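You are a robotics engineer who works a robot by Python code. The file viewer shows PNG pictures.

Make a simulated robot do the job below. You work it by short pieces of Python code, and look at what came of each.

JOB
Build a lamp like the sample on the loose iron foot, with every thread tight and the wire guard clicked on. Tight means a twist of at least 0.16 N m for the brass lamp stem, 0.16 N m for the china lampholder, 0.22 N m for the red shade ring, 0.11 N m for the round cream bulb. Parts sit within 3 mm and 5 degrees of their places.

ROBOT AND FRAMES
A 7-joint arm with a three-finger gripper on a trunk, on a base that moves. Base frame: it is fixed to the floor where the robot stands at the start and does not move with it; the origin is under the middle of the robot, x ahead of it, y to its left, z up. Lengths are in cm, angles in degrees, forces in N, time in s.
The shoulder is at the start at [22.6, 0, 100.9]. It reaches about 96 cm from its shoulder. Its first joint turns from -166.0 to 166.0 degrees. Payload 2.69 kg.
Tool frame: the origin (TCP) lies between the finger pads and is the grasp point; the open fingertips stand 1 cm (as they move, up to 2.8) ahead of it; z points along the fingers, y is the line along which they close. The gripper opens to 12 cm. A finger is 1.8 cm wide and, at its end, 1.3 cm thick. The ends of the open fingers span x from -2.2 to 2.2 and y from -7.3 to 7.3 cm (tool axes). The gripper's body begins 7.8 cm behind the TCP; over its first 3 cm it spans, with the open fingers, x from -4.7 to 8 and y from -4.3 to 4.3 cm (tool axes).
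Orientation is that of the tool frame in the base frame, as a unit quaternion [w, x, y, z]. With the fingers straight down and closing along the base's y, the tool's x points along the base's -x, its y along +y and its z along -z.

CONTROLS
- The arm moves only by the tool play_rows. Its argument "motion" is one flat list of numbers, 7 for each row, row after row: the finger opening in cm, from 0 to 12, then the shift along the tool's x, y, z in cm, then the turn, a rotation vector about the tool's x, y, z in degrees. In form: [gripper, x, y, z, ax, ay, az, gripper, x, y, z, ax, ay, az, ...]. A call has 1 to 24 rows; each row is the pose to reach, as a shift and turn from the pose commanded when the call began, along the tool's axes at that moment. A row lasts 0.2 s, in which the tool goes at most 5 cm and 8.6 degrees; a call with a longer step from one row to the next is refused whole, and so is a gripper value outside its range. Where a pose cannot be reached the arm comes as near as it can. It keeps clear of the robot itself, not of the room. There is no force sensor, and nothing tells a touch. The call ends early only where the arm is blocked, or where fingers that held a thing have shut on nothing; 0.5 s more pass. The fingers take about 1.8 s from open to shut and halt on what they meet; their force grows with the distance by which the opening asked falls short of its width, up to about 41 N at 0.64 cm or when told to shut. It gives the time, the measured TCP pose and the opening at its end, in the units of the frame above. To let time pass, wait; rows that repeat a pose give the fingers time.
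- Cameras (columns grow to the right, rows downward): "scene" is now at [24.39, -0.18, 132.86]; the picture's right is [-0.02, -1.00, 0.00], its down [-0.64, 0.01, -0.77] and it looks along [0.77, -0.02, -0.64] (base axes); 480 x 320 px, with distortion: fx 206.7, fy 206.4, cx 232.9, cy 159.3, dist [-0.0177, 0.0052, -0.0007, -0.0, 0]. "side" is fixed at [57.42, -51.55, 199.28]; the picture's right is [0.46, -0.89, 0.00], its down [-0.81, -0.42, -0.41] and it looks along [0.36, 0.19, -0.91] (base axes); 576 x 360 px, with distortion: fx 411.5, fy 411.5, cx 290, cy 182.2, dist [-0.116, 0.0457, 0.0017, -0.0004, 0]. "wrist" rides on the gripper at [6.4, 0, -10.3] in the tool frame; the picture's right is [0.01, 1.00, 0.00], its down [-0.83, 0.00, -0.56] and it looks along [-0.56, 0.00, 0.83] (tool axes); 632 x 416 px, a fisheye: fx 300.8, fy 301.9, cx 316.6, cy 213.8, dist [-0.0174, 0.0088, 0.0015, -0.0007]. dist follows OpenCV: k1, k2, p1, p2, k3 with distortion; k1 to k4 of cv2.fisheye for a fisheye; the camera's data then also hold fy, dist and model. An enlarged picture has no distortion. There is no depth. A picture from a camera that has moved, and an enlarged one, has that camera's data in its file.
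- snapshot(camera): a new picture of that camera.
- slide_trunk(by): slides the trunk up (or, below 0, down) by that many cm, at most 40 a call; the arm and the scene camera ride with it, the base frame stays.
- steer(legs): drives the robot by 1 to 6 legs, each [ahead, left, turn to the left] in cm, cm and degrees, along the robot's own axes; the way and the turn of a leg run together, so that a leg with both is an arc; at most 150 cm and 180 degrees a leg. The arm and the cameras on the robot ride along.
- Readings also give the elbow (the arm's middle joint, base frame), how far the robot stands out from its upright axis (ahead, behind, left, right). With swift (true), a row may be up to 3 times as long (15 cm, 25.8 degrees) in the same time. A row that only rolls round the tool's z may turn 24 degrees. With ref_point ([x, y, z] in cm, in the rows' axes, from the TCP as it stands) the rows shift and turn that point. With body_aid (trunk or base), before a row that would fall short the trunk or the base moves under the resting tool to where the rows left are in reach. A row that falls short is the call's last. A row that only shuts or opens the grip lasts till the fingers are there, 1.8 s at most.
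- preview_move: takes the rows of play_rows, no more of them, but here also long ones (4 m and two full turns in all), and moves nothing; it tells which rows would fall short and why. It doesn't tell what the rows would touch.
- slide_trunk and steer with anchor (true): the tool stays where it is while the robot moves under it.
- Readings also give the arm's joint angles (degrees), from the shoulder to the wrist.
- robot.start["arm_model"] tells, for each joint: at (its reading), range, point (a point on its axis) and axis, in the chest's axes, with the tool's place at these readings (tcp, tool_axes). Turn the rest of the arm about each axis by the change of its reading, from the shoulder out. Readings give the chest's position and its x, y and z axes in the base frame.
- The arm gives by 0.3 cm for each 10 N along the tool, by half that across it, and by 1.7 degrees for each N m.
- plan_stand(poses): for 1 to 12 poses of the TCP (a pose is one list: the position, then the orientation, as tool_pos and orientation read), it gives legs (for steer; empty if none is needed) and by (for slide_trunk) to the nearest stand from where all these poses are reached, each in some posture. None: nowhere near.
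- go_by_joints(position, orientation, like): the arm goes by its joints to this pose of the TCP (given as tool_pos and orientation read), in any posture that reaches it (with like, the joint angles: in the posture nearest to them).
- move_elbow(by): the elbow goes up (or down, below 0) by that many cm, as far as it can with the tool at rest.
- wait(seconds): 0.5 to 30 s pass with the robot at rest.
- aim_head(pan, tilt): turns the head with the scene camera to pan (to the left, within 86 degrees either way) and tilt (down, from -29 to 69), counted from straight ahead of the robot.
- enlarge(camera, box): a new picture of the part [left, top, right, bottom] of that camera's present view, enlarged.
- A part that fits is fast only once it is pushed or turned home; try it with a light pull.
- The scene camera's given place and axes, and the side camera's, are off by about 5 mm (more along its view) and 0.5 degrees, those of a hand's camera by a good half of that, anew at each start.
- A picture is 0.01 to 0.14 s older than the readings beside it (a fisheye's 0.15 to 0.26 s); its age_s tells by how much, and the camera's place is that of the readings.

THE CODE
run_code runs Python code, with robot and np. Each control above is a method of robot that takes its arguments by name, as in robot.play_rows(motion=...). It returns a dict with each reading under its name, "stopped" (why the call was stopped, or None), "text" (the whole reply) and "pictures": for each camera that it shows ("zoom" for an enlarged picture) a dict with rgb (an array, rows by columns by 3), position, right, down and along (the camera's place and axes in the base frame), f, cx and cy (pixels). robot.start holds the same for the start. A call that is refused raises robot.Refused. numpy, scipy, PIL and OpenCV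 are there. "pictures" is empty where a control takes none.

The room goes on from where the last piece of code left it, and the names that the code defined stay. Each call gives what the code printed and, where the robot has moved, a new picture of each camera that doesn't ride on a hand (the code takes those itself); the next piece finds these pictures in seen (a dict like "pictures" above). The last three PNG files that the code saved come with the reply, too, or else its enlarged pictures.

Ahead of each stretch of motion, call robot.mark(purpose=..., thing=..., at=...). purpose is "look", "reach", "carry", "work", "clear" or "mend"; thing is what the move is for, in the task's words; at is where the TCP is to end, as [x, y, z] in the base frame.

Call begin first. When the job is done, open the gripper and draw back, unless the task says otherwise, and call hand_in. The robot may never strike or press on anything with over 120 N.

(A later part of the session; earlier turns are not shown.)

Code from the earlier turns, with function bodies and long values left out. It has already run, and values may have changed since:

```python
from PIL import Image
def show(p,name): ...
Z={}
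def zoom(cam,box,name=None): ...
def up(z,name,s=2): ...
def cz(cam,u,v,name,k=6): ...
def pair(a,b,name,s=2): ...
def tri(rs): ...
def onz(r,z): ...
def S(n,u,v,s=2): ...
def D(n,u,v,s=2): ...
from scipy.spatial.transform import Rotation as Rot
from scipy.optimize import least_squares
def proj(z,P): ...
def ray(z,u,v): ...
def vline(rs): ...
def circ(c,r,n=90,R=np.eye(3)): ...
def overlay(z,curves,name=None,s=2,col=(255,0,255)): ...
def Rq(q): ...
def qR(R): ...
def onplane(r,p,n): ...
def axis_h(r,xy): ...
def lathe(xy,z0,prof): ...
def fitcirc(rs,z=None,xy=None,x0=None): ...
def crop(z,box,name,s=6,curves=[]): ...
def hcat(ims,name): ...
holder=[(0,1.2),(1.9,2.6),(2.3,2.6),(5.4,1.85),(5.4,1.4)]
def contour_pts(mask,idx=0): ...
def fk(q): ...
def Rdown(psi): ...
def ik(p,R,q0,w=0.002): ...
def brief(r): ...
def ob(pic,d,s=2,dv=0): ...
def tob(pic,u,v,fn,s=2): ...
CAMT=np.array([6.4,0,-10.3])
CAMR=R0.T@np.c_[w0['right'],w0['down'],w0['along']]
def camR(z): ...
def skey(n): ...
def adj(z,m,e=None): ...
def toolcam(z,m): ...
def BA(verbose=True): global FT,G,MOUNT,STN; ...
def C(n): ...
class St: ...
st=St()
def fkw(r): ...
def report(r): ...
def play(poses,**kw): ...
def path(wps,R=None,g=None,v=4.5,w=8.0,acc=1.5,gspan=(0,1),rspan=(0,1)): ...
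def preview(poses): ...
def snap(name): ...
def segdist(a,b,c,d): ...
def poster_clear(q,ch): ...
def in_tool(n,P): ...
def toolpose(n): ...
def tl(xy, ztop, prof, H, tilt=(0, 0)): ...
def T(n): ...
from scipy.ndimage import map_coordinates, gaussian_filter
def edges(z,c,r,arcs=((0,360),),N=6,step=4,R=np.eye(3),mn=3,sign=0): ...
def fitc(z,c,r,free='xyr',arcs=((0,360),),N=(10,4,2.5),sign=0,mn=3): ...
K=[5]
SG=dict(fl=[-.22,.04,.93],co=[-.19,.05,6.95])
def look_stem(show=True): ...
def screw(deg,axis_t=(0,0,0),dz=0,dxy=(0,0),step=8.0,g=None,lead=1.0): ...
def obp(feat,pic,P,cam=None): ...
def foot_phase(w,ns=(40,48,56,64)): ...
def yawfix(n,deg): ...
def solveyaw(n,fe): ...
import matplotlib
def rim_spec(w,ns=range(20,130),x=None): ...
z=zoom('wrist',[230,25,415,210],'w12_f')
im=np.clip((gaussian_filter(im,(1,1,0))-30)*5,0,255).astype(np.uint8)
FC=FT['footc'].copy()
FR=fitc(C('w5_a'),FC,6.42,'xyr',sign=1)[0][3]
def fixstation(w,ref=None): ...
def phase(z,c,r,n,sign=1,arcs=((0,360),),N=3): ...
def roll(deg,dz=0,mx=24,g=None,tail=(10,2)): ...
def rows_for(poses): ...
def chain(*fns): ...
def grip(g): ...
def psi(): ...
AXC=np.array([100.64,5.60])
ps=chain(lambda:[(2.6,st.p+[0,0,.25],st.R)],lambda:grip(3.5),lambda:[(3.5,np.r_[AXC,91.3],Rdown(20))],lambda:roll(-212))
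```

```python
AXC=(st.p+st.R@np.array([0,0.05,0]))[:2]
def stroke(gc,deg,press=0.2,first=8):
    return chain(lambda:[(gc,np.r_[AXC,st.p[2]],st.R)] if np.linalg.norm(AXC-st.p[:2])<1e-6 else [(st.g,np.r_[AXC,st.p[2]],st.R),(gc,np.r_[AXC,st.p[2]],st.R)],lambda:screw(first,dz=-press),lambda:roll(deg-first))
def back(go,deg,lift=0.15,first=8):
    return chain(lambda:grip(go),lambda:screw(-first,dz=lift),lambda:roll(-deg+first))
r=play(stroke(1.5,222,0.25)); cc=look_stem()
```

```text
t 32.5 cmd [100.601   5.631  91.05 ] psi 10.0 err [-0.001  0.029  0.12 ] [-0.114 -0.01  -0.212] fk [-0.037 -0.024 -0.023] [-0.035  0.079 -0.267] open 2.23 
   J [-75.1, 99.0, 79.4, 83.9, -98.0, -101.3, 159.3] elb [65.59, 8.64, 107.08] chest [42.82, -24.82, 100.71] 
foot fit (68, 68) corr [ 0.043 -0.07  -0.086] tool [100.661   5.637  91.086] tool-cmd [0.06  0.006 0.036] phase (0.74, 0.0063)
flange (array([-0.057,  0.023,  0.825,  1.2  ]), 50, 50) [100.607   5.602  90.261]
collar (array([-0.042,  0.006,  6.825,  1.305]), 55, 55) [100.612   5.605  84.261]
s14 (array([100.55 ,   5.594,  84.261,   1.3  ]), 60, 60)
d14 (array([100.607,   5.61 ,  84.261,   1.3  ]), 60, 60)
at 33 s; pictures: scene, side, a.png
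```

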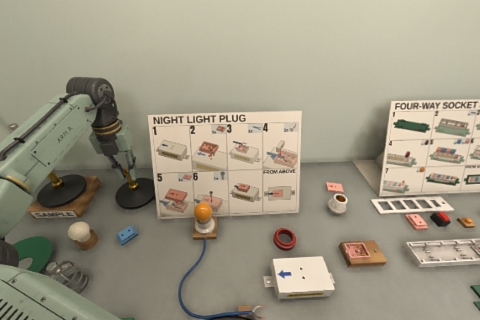

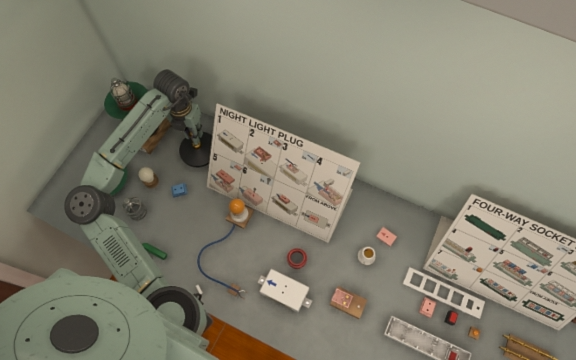

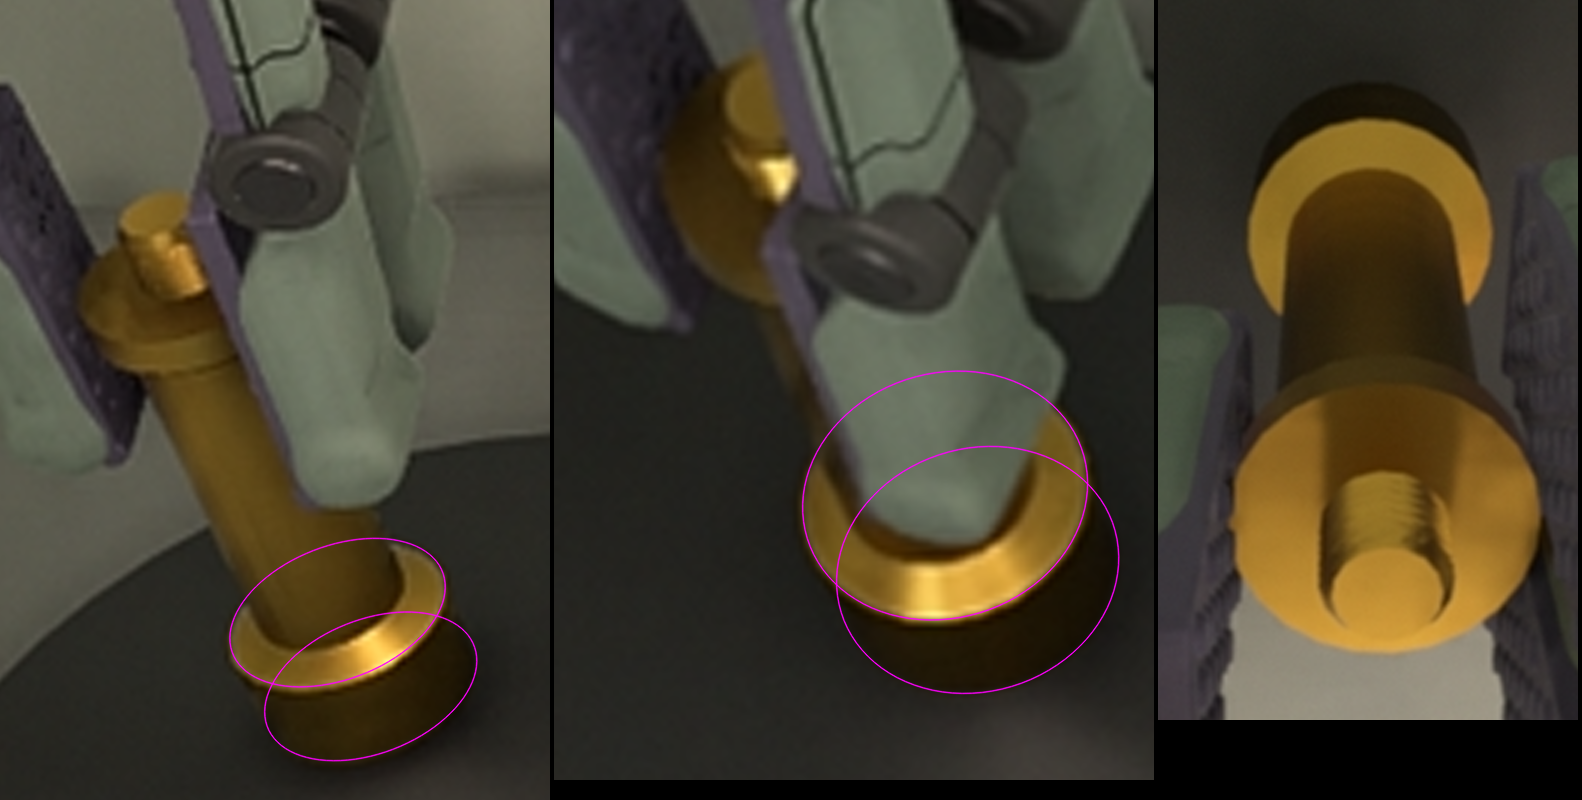

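```python
r=play(back(3.3,222,0.2)); r=play(stroke(1.5,222,0.3)); cc=look_stem()
```

```text
t 35.9 cmd [100.601   5.631  91.25 ] psi 232.0 err [ 0.039 -0.001  0.02 ] [-0.053 -0.153 -0.208] fk [ 0.098  0.029 -0.02 ] [-0.164 -0.127 -0.152] open 3.34 
   J [-75.7, 109.4, 90.9, 83.8, -109.2, -91.3, -60.3] elb [64.72, 7.23, 113.19] chest [42.84, -24.67, 100.93] 
t 39.5 cmd [100.601   5.631  90.95 ] psi 10.0 err [-0.021 -0.051  0.29 ] [-0.124  0.104 -0.098] fk [-0.038  0.043  0.197] [-0.027  0.03  -0.104] open 2.25 
   J [-75.0, 98.6, 79.1, 84.0, -97.6, -101.6, 159.3] elb [65.31, 8.53, 106.88] chest [42.81, -24.68, 100.93] 
foot fit (66, 68) corr [ 0.033 -0.07  -0.094] tool [100.621   5.635  91.068] tool-cmd [0.02  0.004 0.118] phase (0.5, 0.0061)
flange (array([-0.03 ,  0.029,  0.919,  1.2  ]), 50, 50) [100.594   5.599  90.149]
collar (array([0.002, 0.017, 6.919, 1.305]), 55, 55) [100.605   5.602  84.149]
s15 (array([100.577,   5.614,  84.149,   1.3  ]), 60, 60)
d15 (array([100.615,   5.619,  84.149,   1.3  ]), 60, 60)
at 40 s; pictures: scene, side, a.png
```

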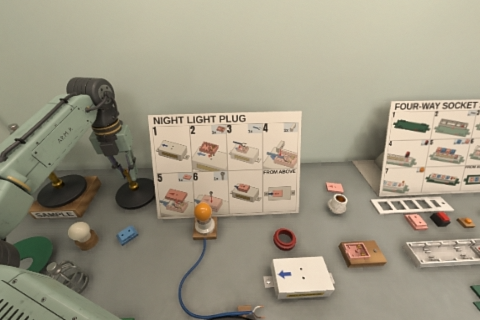

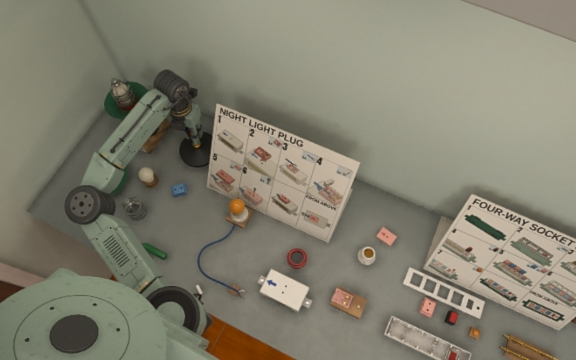

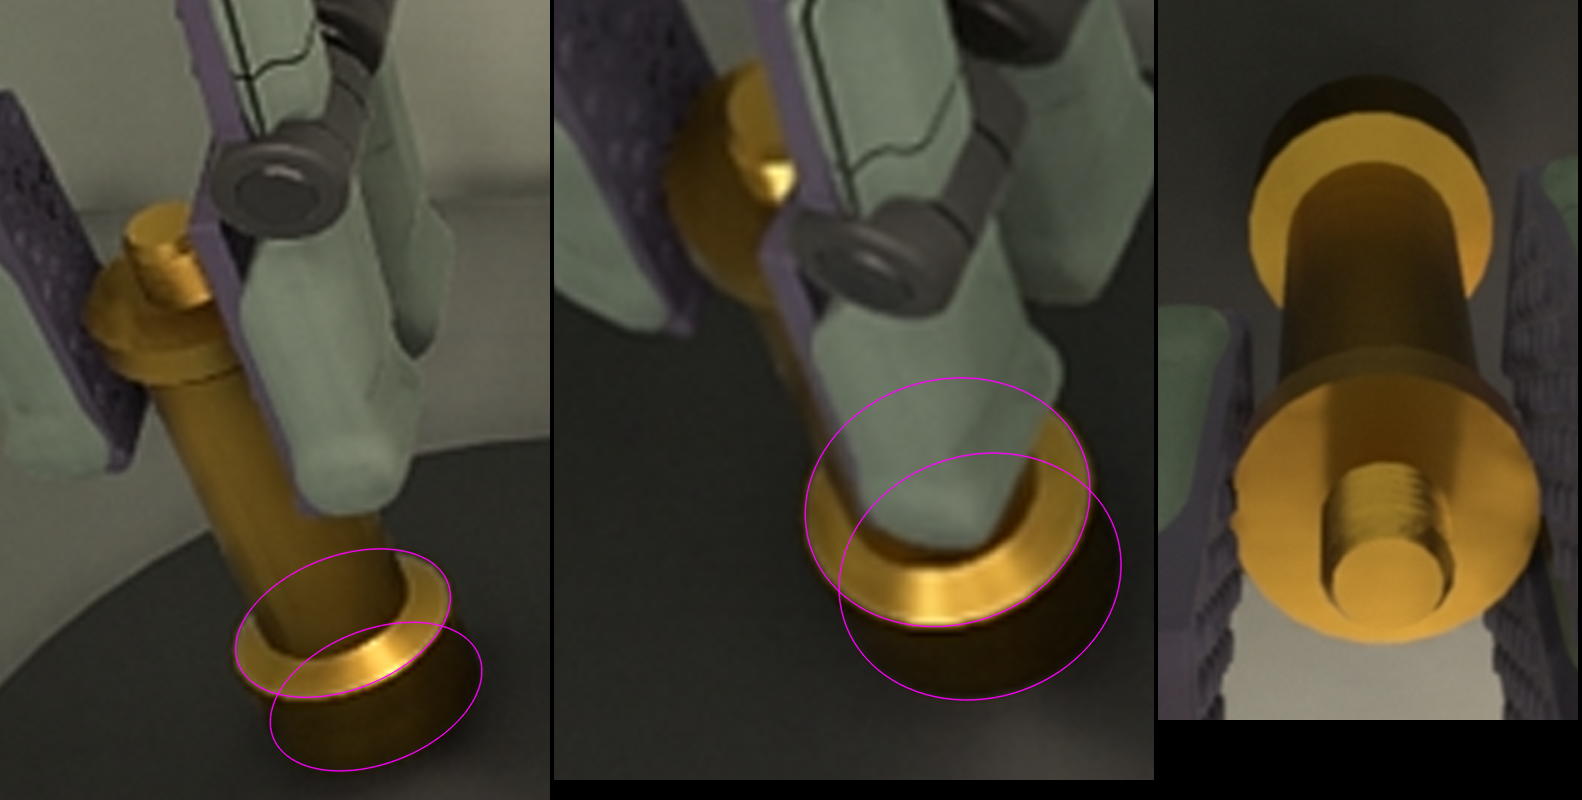

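```python
def twist(r=None):
    r=r or st.r; return float(np.degrees(Rot.from_matrix(st.R.T@fkw(r)[1]).as_rotvec())[2]+np.degrees(Rot.from_matrix(st.R.T@Rq(r['orientation'])).as_rotvec())[2])/2
def footph():
    w='w%d_a'%K[0]; return phase(C(w),FC,FR,44)[0]
def dph(a,b,n=44): p=360/n; return (a-b+p/2)%p-p/2
r=play(back(3.3,222,0.2)); r=play(stroke(1.5,60,0.35)); cc=look_stem(False)
for i in range(3):
    print('twist',twist(),'phase',footph())
    if twist()<-.5 or abs(dph(footph(),0.7))>.8: break
    r=play(roll(54,tail=(8,2))); cc=look_stem()
```

```text
t 43.0 cmd [100.601   5.631  91.15 ] psi 232.0 err [ 0.129 -0.061  0.   ] [-0.309 -0.151 -0.361] fk [ 0.01   0.077 -0.044] [-0.21  -0.032 -0.285] open 3.29 
   J [-75.8, 109.6, 91.3, 83.9, -109.5, -91.0, -60.3] elb [64.49, 7.33, 112.68] chest [42.84, -24.67, 100.94] 
t 45.2 cmd [100.601   5.631  90.8  ] psi 172.0 err [ 0.079 -0.071  0.18 ] [-0.114  0.008  0.024] fk [0.017 0.014 0.244] [-0.128 -0.032  0.076] open 2.23 
   J [-75.8, 105.3, 86.6, 84.1, -104.8, -94.8, -1.3] elb [64.65, 7.97, 110.41] chest [42.81, -24.68, 100.95] 
foot fit (65, 65) corr [-0.092 -0.016 -0.021] tool [100.61    5.565  91.007] tool-cmd [ 0.009 -0.066  0.207] phase (7.47, 0.0062)
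flange (array([-0.08 ,  0.038,  0.89 ,  1.2  ]), 51, 51) [100.698   5.594  90.118]
collar (array([-0.028,  0.021,  6.89 ,  1.305]), 55, 55) [100.672   5.599  84.118]
s16 (array([100.574,   5.621,  84.118,   1.3  ]), 60, 60)
d16 (array([100.613,   5.621,  84.118,   1.3  ]), 60, 60)
twist 0.050279602439207954 phase 7.47
at 45 s; pictures: scene, side, 122_zoom.png, 123_zoom.png, 124_zoom.png
```

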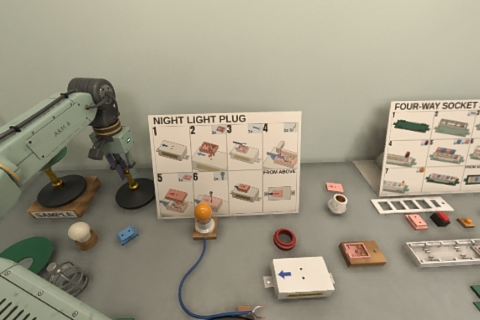

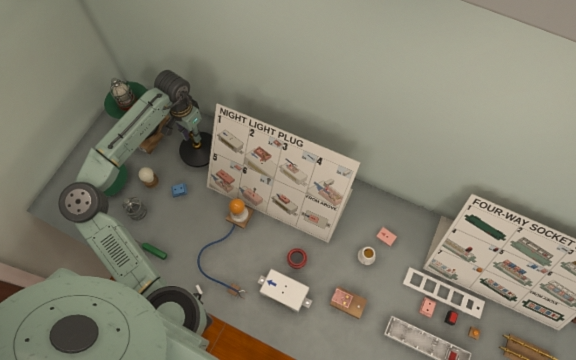

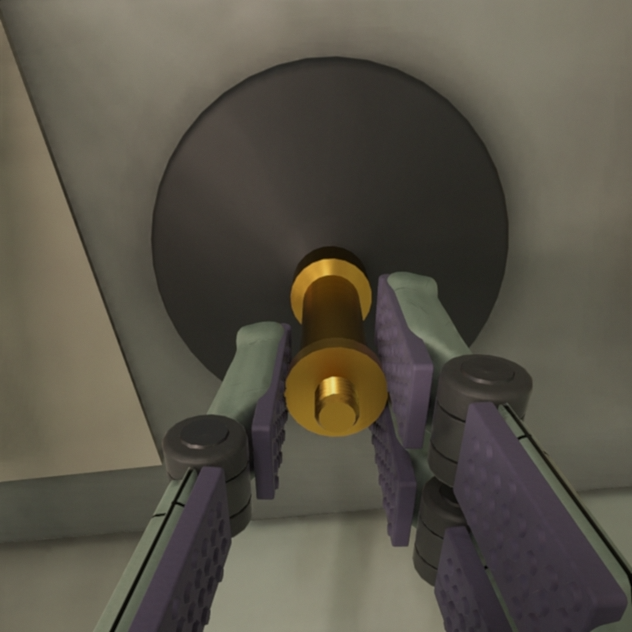

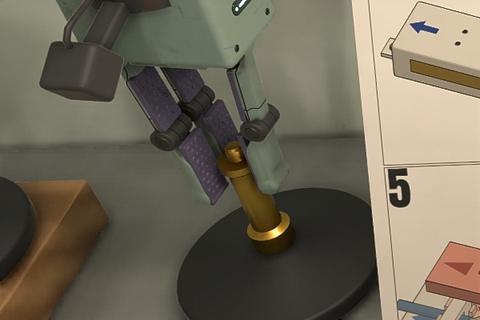

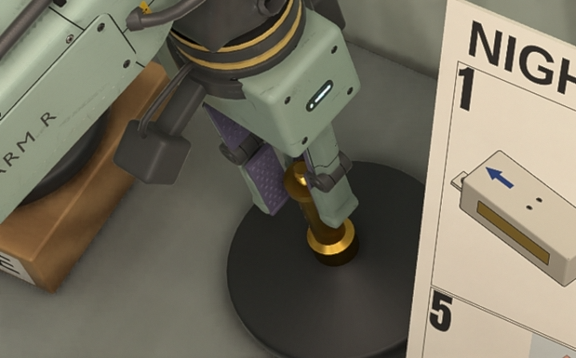

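```python
def edges(z,c,r,arcs=((0,360),),N=6,step=4,R=np.eye(3),mn=3,sign=0):
    im=gaussian_filter(z['rgb'].astype(float),(0.7,0.7,0)); H,W=im.shape[:2]
    t=np.radians(np.concatenate([np.arange(a,b,step) for a,b in arcs])); 
    pt=lambda t,r: np.array(c)+(R@np.c_[r*np.cos(t),r*np.sin(t),0*t].T).T
    p=proj(z,pt(t,r)); tg=proj(z,pt(t+.01,r))-p; n=np.c_[tg[:,1],-tg[:,0]]; n/=np.linalg.norm(n,axis=1)[:,None]
    n*=np.sign(((proj(z,pt(t,r*1.02))-p)*n).sum(1))[:,None]
    s=np.arange(-N,N+.01,.25); q=p[:,None]+s[None,:,None]*n[:,None]
    ok=(q.min((1,2))>=1)&(q[...,0].max(1)<=W-2)&(q[...,1].max(1)<=H-2)
    v=np.stack([map_coordinates(im[...,k],[q[...,1],q[...,0]],order=3,mode='nearest') for k in range(3)],2)
    gv=gaussian_filter(np.gradient(v,axis=1)*4,(0,2,0)); g=np.linalg.norm(gv,axis=2) if np.isscalar(sign) and sign==0 else (gv.sum(2)*sign/1.73 if np.isscalar(sign) else gv@np.array(sign))
    i=g.argmax(1); ok&=(i>0)&(i<len(s)-1)&(g.max(1)>mn); j=np.where(ok)[0]; i=i[j]
    a,b,c_=g[j,i-1],g[j,i],g[j,i+1]; off=s[i]+.25*.5*(a-c_)/(a-2*b+c_-1e-12)
    return p[j]+off[:,None]*n[j]
def fphase(n):
    z=C(n); arcs=[(-10,15),(70,140)] if n[0]=='d' else [(-30,15),(50,120)]
    x=fitc(z,FC-[0,0,.1],6.48,'xy',arcs=arcs,sign=1,N=(5,3))[0]
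    return phase(z,x[:3],x[3],44,arcs=arcs),x[:2]
for k in range(5,17): print(k,fphase('s%d'%k),fphase('d%d'%k))
```

```text
5 ((1.05, 0.0044), array([100.624,   5.63 ])) ((0.89, 0.0061), array([100.614,   5.624]))
6 ((1.14, 0.0046), array([100.619,   5.624])) ((0.87, 0.0049), array([100.609,   5.621]))
7 ((0.84, 0.0049), array([100.645,   5.64 ])) ((0.7, 0.0055), array([100.61 ,   5.623]))
8 ((1.07, 0.0055), array([100.644,   5.639])) ((0.86, 0.0062), array([100.61 ,   5.621]))
9 ((1.13, 0.0052), array([100.677,   5.641])) ((0.82, 0.0057), array([100.615,   5.627]))
10 ((1.15, 0.0056), array([100.637,   5.638])) ((0.94, 0.0058), array([100.612,   5.626]))
11 ((1.04, 0.0042), array([100.686,   5.64 ])) ((0.96, 0.006), array([100.615,   5.629]))
12 ((1.02, 0.0043), array([100.687,   5.639])) ((1.02, 0.0056), array([100.616,   5.629]))
13 ((0.7, 0.0053), array([100.636,   5.617])) ((0.99, 0.006), array([100.614,   5.627]))
14 ((0.79, 0.0053), array([100.636,   5.624])) ((1.05, 0.0059), array([100.617,   5.63 ]))
15 ((0.94, 0.0054), array([100.652,   5.635])) ((1.01, 0.0057), array([100.619,   5.63 ]))
16 ((0.9, 0.0052), array([100.641,   5.64 ])) ((1.11, 0.0053), array([100.613,   5.624]))
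at 45 s; pictures: none, as the robot has not moved
```

```python
PH=0.97
def footph(): return fphase('d%d'%K[0])[0][0]
for i in range(3):
    r=play(roll(54,tail=(8,2))); cc=look_stem()
    print('twist',twist(),'phase',fphase('d%d'%K[0]),fphase('s%d'%K[0]))
    if twist()<-.5 or abs(dph(footph(),PH))>.6: break
```

```text
t 46.2 cmd [100.601   5.631  90.8  ] psi 118.0 err [ 0.039 -0.071  0.16 ] [-0.157 -0.039 -0.249] fk [ 0.007 -0.007  0.258] [-0.053 -0.042 -0.329] open 2.23 
   J [-75.6, 102.9, 83.9, 84.0, -102.3, -97.2, 51.8] elb [64.8, 8.16, 109.25] chest [42.8, -24.7, 100.9] 
foot fit (67, 68) corr [ 0.055  0.013 -0.125] tool [100.614   5.599  90.99 ] tool-cmd [ 0.013 -0.031  0.19 ] phase (7.16, 0.0064)
flange (array([-0.07 ,  0.037,  0.873,  1.2  ]), 51, 51) [100.681   5.554  90.116]
collar (array([-0.027,  0.022,  6.873,  1.305]), 55, 55) [100.66    5.575  84.117]
s17 (array([100.558,   5.606,  84.117,   1.3  ]), 60, 60)
d17 (array([100.61 ,   5.613,  84.117,   1.3  ]), 55, 55)
twist -0.28899471501686647 phase ((0.93, 0.0064), array([100.618,   5.627])) ((0.91, 0.0047), array([100.638,   5.63 ]))
t 47.2 cmd [100.601   5.631  90.8  ] psi 64.0 err [ 0.019 -0.041  0.34 ] [-0.061  0.097 -0.169] fk [-0.045  0.043  0.199] [-0.059 -0.031 -0.199] open 2.23 
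   J [-75.3, 99.9, 80.8, 84.1, -99.1, -100.0, 105.4] elb [65.1, 8.62, 107.95] chest [42.8, -24.68, 100.97] 
foot fit (65, 66) corr [ 0.025  0.025 -0.136] tool [100.613   5.618  90.962] tool-cmd [ 0.012 -0.013  0.162] phase (7.72, 0.0061)
flange (array([-0.051,  0.036,  0.842,  1.2  ]), 51, 51) [100.623   5.555  90.12 ]
collar (array([-0.025,  0.023,  6.842,  1.305]), 55, 55) [100.626   5.575  84.12 ]
s18 (array([100.517,   5.595,  84.12 ,   1.3  ]), 60, 60)
d18 (array([100.6  ,   5.599,  84.12 ,   1.3  ]), 60, 60)
twist -0.18382907694062867 phase ((0.99, 0.006), array([100.621,   5.63 ])) ((1.13, 0.0052), array([100.626,   5.639]))
t 48.3 cmd [100.601   5.631  90.8  ] psi 10.0 err [0.029 0.009 0.32 ] [ 0.     0.    -0.212] fk [0.041 0.106 0.205] [-0.138 -0.023 -0.242] open 2.23 
   J [-75.0, 98.3, 79.1, 83.9, -97.4, -101.6, 159.3] elb [65.4, 8.47, 107.04] chest [42.88, -24.7, 101.0] 
foot fit (66, 67) corr [-0.019 -0.066 -0.06 ] tool [100.638   5.654  90.934] tool-cmd [0.037 0.023 0.134] phase (6.75, 0.0062)
flange (array([-0.064,  0.039,  0.869,  1.2  ]), 51, 51) [100.58    5.601  90.066]
collar (array([-0.033,  0.022,  6.869,  1.305]), 55, 55) [100.6     5.604  84.066]
s19 (array([100.57 ,   5.605,  84.066,   1.3  ]), 60, 60)
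d19 (array([100.611,   5.615,  84.066,   1.3  ]), 59, 59)
twist -0.22703090036812668 phase ((0.97, 0.007), array([100.62 ,   5.631])) ((1.15, 0.0051), array([100.652,   5.632]))
at 48 s; pictures: scene, side, a.png
```

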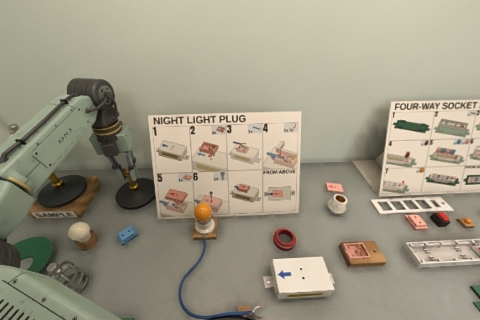

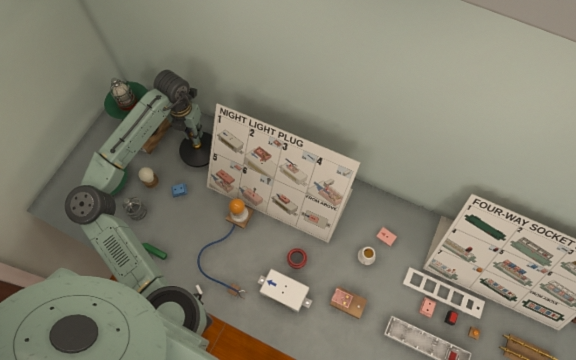

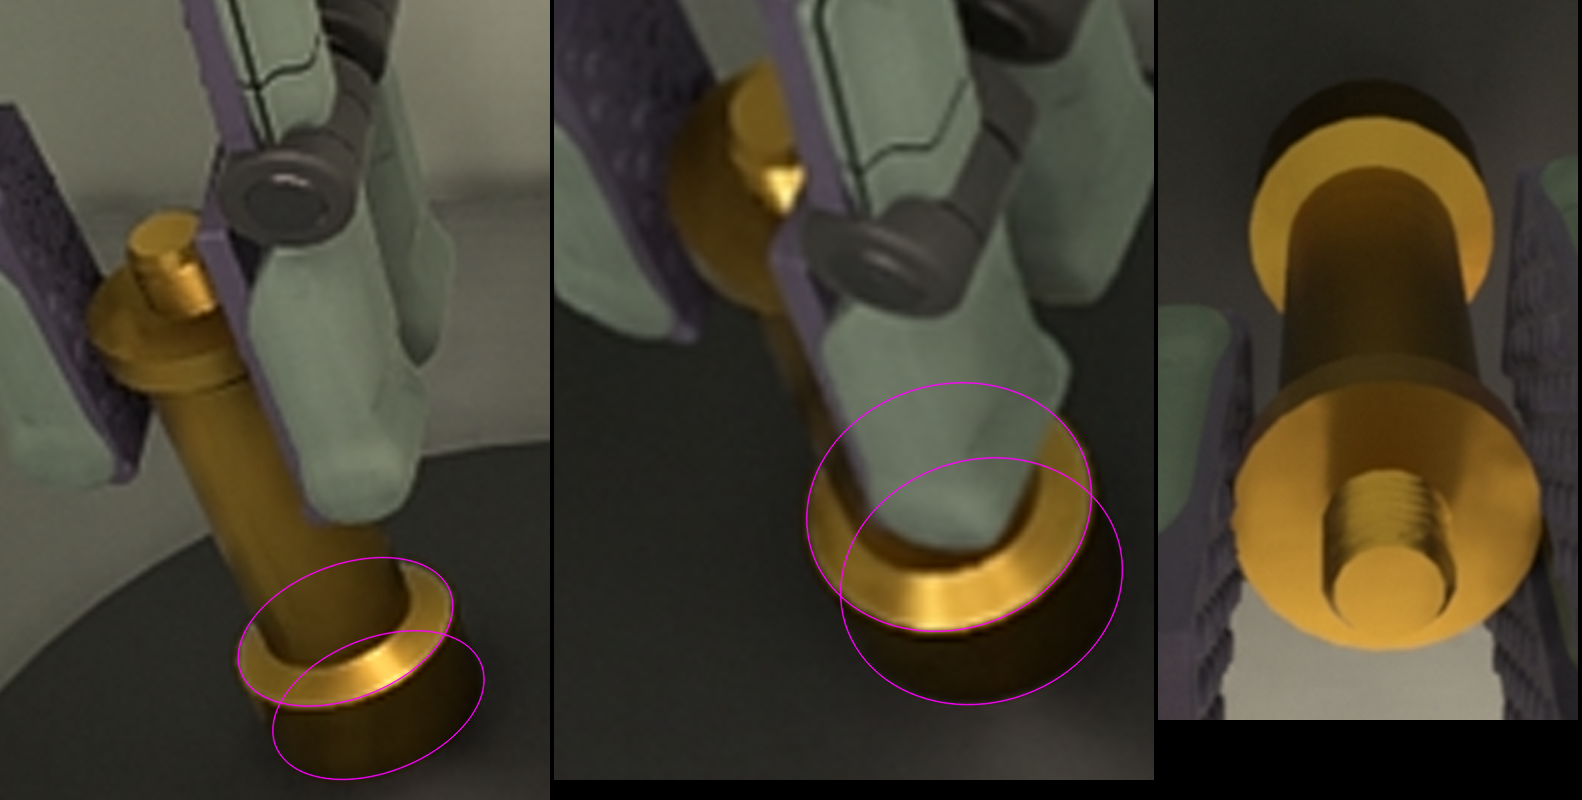

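```python
r=play(back(3.3,222,0.25)); r=play(stroke(1.5,60,0.45)); cc=look_stem()
for i in range(4):
    print('twist',twist(),'phase',fphase('d%d'%K[0]),fphase('s%d'%K[0]))
    if i==3 or twist()<-.55 or abs(dph(footph(),PH))>.6: break
    r=play(roll(54,tail=(8,2))); cc=look_stem()
```

```text
t 51.5 cmd [100.601   5.631  91.05 ] psi 232.0 err [ 0.099  0.069 -0.02 ] [-0.153  0.053 -0.054] fk [0.156 0.002 0.01 ] [-0.199 -0.061 -0.15 ] open 3.33 
   J [-75.7, 109.7, 91.5, 83.9, -109.6, -90.8, -60.2] elb [64.59, 7.4, 112.99] chest [42.92, -24.69, 100.95] 
t 53.7 cmd [100.601   5.631  90.6  ] psi 172.0 err [ 0.019 -0.041  0.35 ] [-0.237 -0.098  0.024] fk [-0.047  0.038  0.465] [-0.168 -0.095 -0.116] open 2.2 
   J [-75.9, 105.8, 87.1, 84.1, -105.3, -94.3, -1.3] elb [64.64, 7.94, 110.64] chest [42.76, -24.72, 100.94] 
foot fit (64, 65) corr [-0.029 -0.086 -0.115] tool [100.584   5.57   90.905] tool-cmd [-0.017 -0.061  0.305] phase (7.55, 0.0063)
flange (array([-0.109,  0.025,  0.873,  1.2  ]), 50, 50) [100.698   5.583  90.032]
collar (array([-0.063,  0.008,  6.873,  1.305]), 55, 55) [100.672   5.595  84.032]
s20 (array([100.561,   5.626,  84.032,   1.3  ]), 60, 60)
d20 (array([100.612,   5.62 ,  84.032,   1.3  ]), 60, 60)
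twist -0.04604342936818846 phase ((1.08, 0.0064), array([100.62 ,   5.629])) ((0.72, 0.0055), array([100.639,   5.647]))
t 54.7 cmd [100.601   5.631  90.6  ] psi 118.0 err [-0.001 -0.031  0.33 ] [-0.098  0.059 -0.308] fk [-0.054 -0.001  0.358] [-0.086  0.064 -0.248] open 2.2 
   J [-75.6, 102.7, 83.8, 84.1, -102.0, -97.3, 51.8] elb [64.95, 8.0, 108.81] chest [42.75, -24.71, 100.89] 
foot fit (65, 68) corr [-0.012  0.113 -0.139] tool [100.588   5.628  90.878] tool-cmd [-0.013 -0.003  0.278] phase (7.0, 0.0066)
flange (array([-0.1  ,  0.025,  0.857,  1.2  ]), 50, 50) [100.66    5.551  90.022]
collar (array([-0.058,  0.008,  6.857,  1.305]), 55, 55) [100.65    5.576  84.023]
s21 (array([100.555,   5.6  ,  84.023,   1.3  ]), 60, 60)
d21 (array([100.61 ,   5.612,  84.023,   1.3  ]), 55, 55)
twist -0.27788848220431245 phase ((0.97, 0.007), array([100.62 ,   5.629])) ((0.84, 0.0053), array([100.642,   5.627]))
t 55.7 cmd [100.601   5.631  90.6  ] psi 64.0 err [-0.001 -0.001  0.3  ] [-0.097 -0.061 -0.169] fk [ 0.006 -0.005  0.203] [-0.065 -0.005 -0.234] open 2.2 
   J [-75.3, 100.0, 81.1, 84.1, -99.2, -99.7, 105.4] elb [65.39, 8.77, 107.61] chest [42.81, -24.74, 100.9] 
foot fit (65, 67) corr [ 0.164 -0.18  -0.055] tool [100.653   5.65   90.853] tool-cmd [0.052 0.019 0.253] phase (7.09, 0.0059)
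flange (array([-0.082,  0.024,  0.828,  1.2  ]), 51, 51) [100.638   5.564  90.026]
collar (array([-0.053,  0.008,  6.828,  1.305]), 55, 55) [100.632   5.579  84.026]
s22 (array([100.54 ,   5.591,  84.026,   1.3  ]), 60, 60)
d22 (array([100.601,   5.599,  84.026,   1.3  ]), 59, 59)
twist -0.20123394839284287 phase ((1.04, 0.006), array([100.624,   5.63 ])) ((0.76, 0.0053), array([100.65 ,   5.636]))
t 56.8 cmd [100.601   5.631  90.6  ] psi 10.0 err [0.089 0.059 0.25 ] [ 0.     0.    -0.212] fk [0.074 0.03  0.149] [-0.121 -0.1   -0.333] open 2.2 
   J [-74.9, 98.4, 79.2, 83.8, -97.5, -101.6, 159.2] elb [65.3, 8.53, 106.83] chest [42.88, -24.74, 100.73] 
foot fit (67, 67) corr [ 0.093 -0.115 -0.041] tool [100.675   5.632  90.825] tool-cmd [0.075 0.002 0.225] phase (0.55, 0.0066)
flange (array([-0.097,  0.028,  0.857,  1.2  ]), 50, 50) [100.583   5.586  89.968]
collar (array([-0.063,  0.008,  6.857,  1.305]), 55, 55) [100.601   5.596  83.969]
s23 (array([100.565,   5.611,  83.969,   1.3  ]), 60, 60)
d23 (array([100.615,   5.616,  83.969,   1.3  ]), 60, 60)
twist -0.27288417955561967 phase ((0.94, 0.0065), array([100.624,   5.632])) ((0.98, 0.005), array([100.639,   5.636]))
at 57 s; pictures: scene, side, a.png
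```

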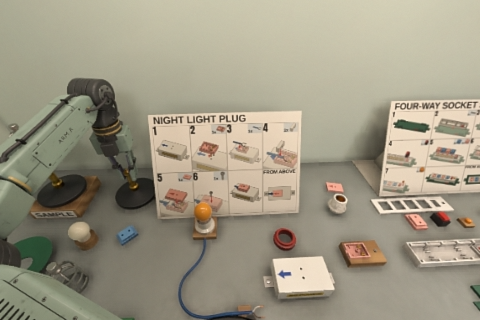

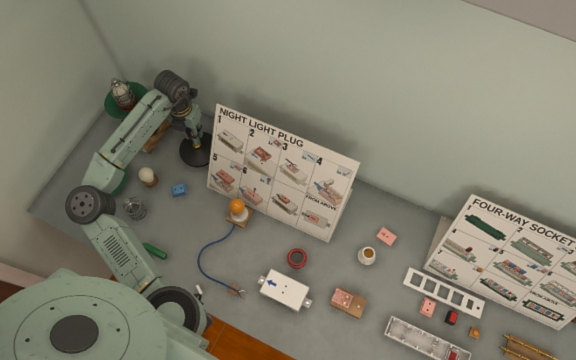

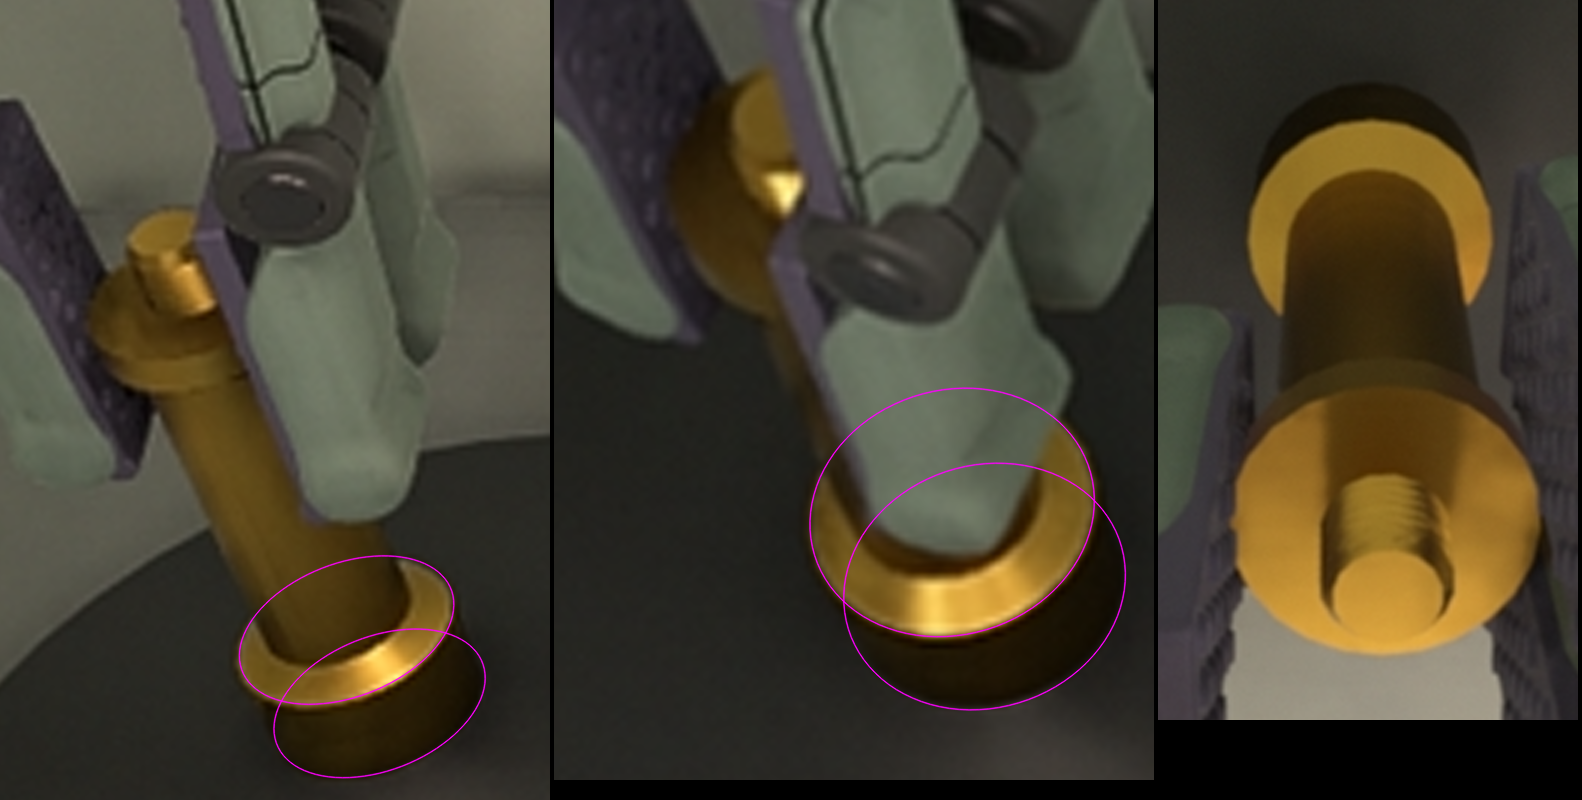

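```python
def rel_h(n,c0,zr,zc,arcs):
    z=C(n); x=fitc(z,[c0[0],c0[1],zr],6.48,'xy',arcs=arcs,sign=1,N=(8,4,3)); y=fitc(z,[*x[0][:2],zc],1.3,'xy',arcs=[(120,320)],N=(2.5,2),sign=-1)
    o=z['position']; d=y[0][:3]-o; print(n,x,y,'height',axis_h((o,d),x[0][:2])[0]-zr,axis_h((o,d),x[0][:2])[1]); return x[0],y[0]
SC=FT['sampletop']; dz=FT['sct'][2]-FT['scb'][2]
a=rel_h('s_bot',SC,81.02+dz,84+dz,[(-50,5),(45,110)]); b=rel_h('z2',SC,81.02+dz,84+dz,[(-20,30),(130,150)]) if False else None
Z['d_z2']=Z['z2']; b=rel_h('d_z2',SC,81.02+dz,84+dz,[(-25,30),(125,150)])
rel_h('s23',FC,81.02,83.97,[(-30,15),(50,120)]);rel_h('d20',FC,81.02,84.03,[(-10,15),(70,140)])
hcat([crop(C('s_bot'),[150,100,390,270],None,4,[circ(v[:3],v[3]) for v in a]),crop(C('d_z2'),[210,130,400,290],None,4,[circ(v[:3],v[3]) for v in b])],'a.png')
```

```text
s_bot (array([98.99 , 26.786, 84.82 ,  6.48 ]), 25, 31) (array([98.701, 26.724, 87.8  ,  1.3  ]), 50, 50) height 2.8098065065395588 0.04
d_z2 (array([98.672, 26.834, 84.82 ,  6.48 ]), 18, 19) (array([98.631, 26.79 , 87.8  ,  1.3  ]), 50, 50) height 2.9098065065395673 0.02
s23 (array([100.636,   5.634,  81.02 ,   6.48 ]), 30, 30) (array([100.564,   5.61 ,  83.97 ,   1.3  ]), 50, 50) height 2.8900000000000006 0.02
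d20 (array([100.619,   5.628,  81.02 ,   6.48 ]), 22, 22) (array([100.612,   5.622,  84.03 ,   1.3  ]), 50, 50) height 3.0 0.0
at 57 s; pictures: a.png
```

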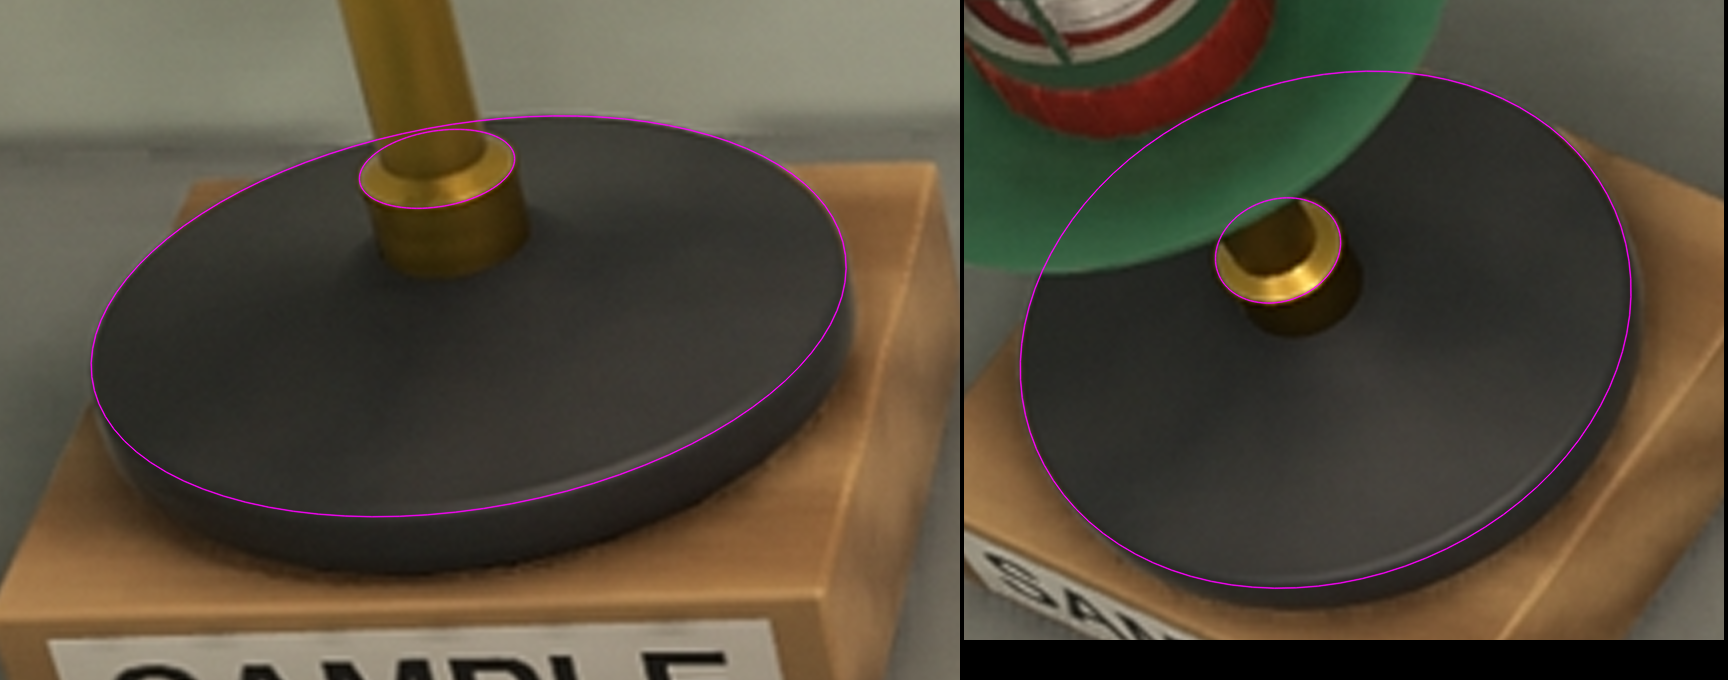

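```python
r=play(back(3.3,222,0.35)); r=play(stroke(1.5,60,0.45)); cc=look_stem()
for i in range(4):
    print('twist',twist(),'phase',fphase('d%d'%K[0]),fphase('s%d'%K[0]))
    if i==3 or twist()<-.55 or abs(dph(footph(),PH))>.6: break
    r=play(roll(54,tail=(8,2))); cc=look_stem()
```

```text
t 60.2 cmd [100.601   5.631  90.95 ] psi 232.0 err [ 0.099  0.079 -0.06 ] [-0.053 -0.153  0.049] fk [ 0.128 -0.035 -0.053] [-0.079 -0.249 -0.068] open 3.3 
   J [-76.0, 109.7, 91.5, 84.2, -109.5, -90.5, -60.1] elb [64.31, 7.31, 113.04] chest [42.97, -24.83, 100.85] 
t 62.4 cmd [100.601   5.631  90.5  ] psi 172.0 err [ 0.079 -0.121  0.26 ] [-0.106  0.122 -1.005] fk [ 0.19  -0.108  0.246] [-0.176 -0.084 -1.058] open 2.23 
   J [-75.8, 105.6, 87.2, 84.1, -105.1, -94.2, -2.3] elb [64.86, 7.79, 110.8] chest [42.93, -24.85, 100.83] 
foot fit (65, 65) corr [-0.055  0.034 -0.027] tool [100.645   5.581  90.766] tool-cmd [ 0.045 -0.05   0.266] phase (7.93, 0.0061)
flange (array([-0.046,  0.031,  0.809,  1.2  ]), 51, 51) [100.697   5.606  89.958]
collar (array([-0.009,  0.02 ,  6.809,  1.305]), 55, 55) [100.67    5.605  83.958]
s24 (array([100.571,   5.614,  83.958,   1.3  ]), 60, 60)
d24 (array([100.611,   5.615,  83.958,   1.3  ]), 60, 60)
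twist -1.0314381434431277 phase ((0.98, 0.0058), array([100.622,   5.629])) ((0.69, 0.0056), array([100.662,   5.646]))
at 62 s; pictures: scene, side, a.png
```

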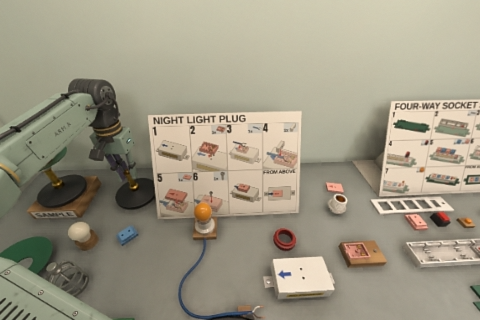

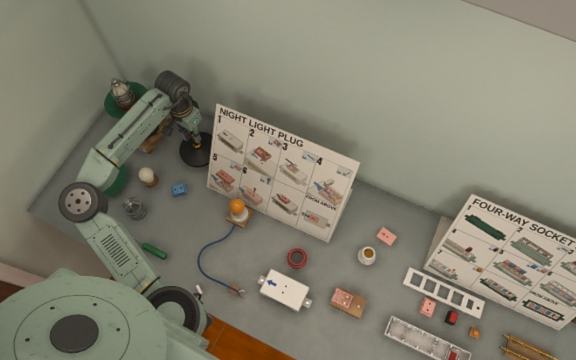

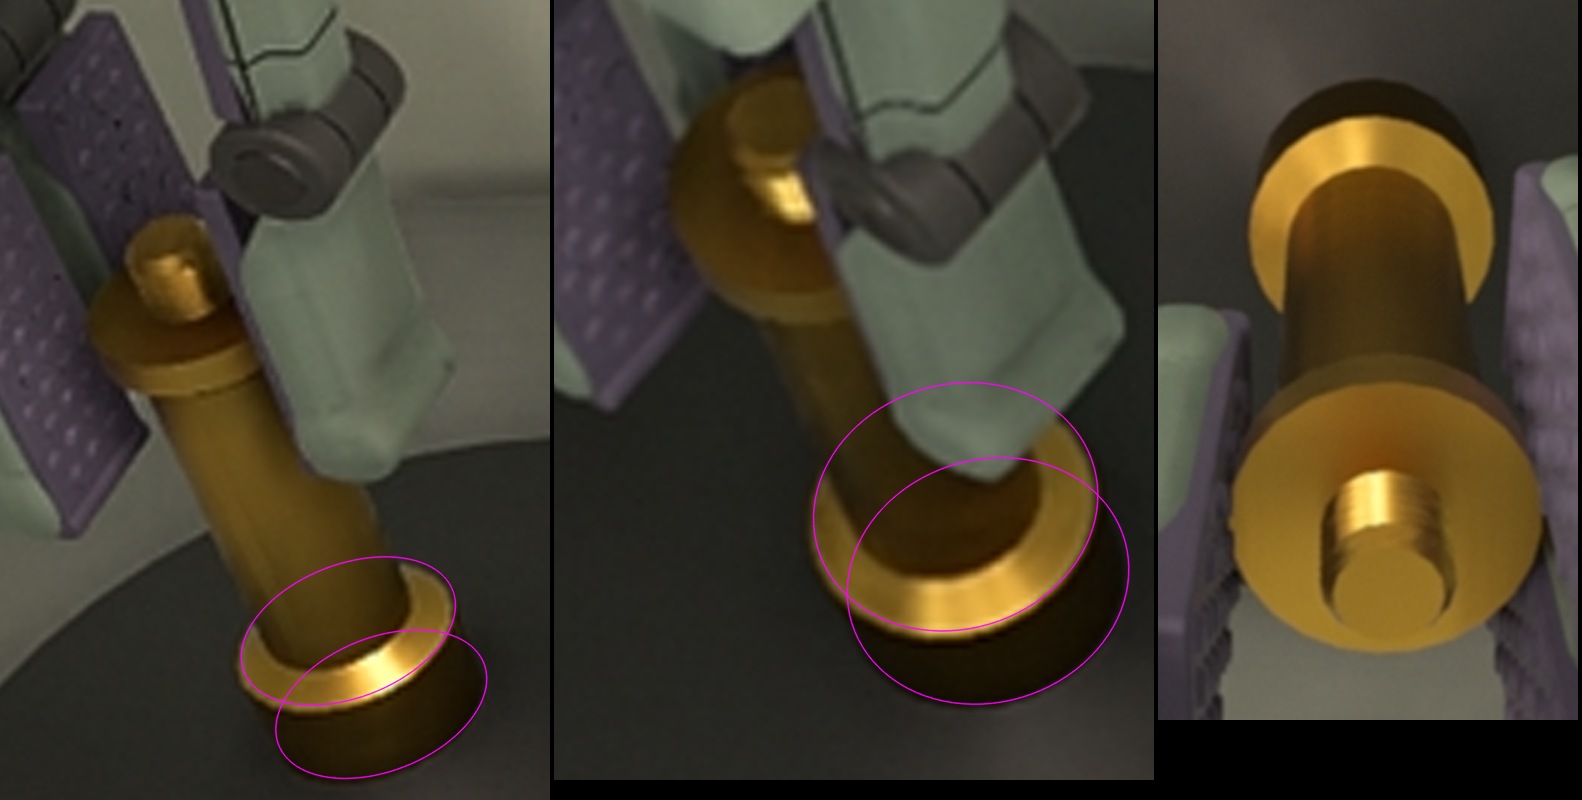

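```python
robot.mark(purpose='clear',thing='brass lamp stem',at=[100.3,5.6,96.5])
r=play(grip(3.6))
H=FT['holdertop'].copy(); print(H)
ps=path([[100.5,5.62,95.5],[95,3.5,99],[89.5,-8,99.5],[88.5,-25,99],[90,-48,96],[92.4,-57,92.5],[H[0]-.1,H[1]+.08,90]],R=Rdown(180),g=6,rspan=(.1,.6))
print(len(ps)); preview(ps)
robot.mark(purpose='reach',thing='china lampholder',at=[H[0],H[1],85.6])
r=play(ps)
cz('wrist',316,165,'w30',2.2); overlay(C('w30'),lathe(H,H[2]-5.4,holder[2:]),'a.png')
```

```text
t 63.1 cmd [100.601   5.631  90.5  ] psi 172.0 err [ 0.149 -0.111 -0.09 ] [-0.114  0.008  0.024] fk [ 0.144 -0.108 -0.021] [-0.208  0.008 -0.01 ] open 3.6 
   J [-75.9, 105.4, 87.3, 84.4, -104.9, -94.1, -1.4] elb [64.65, 7.91, 110.84] chest [42.96, -24.83, 100.82] 
[ 92.672 -57.598  85.159]
20
every row is in reach
t 67.5 cmd [ 92.572 -57.518  90.   ] psi 180.0 err [ 0.088 -0.012 -0.07 ] [-0.115  0.115 -0.115] fk [ 0.136 -0.106 -0.064] [-0.057  0.088 -0.172] open 5.89 
   J [-10.6, 106.0, 85.7, 96.8, -106.5, -92.3, -87.3] elb [87.71, -21.88, 111.28] chest [42.97, -24.83, 100.9]
at 67 s; pictures: scene, side, a.png
```

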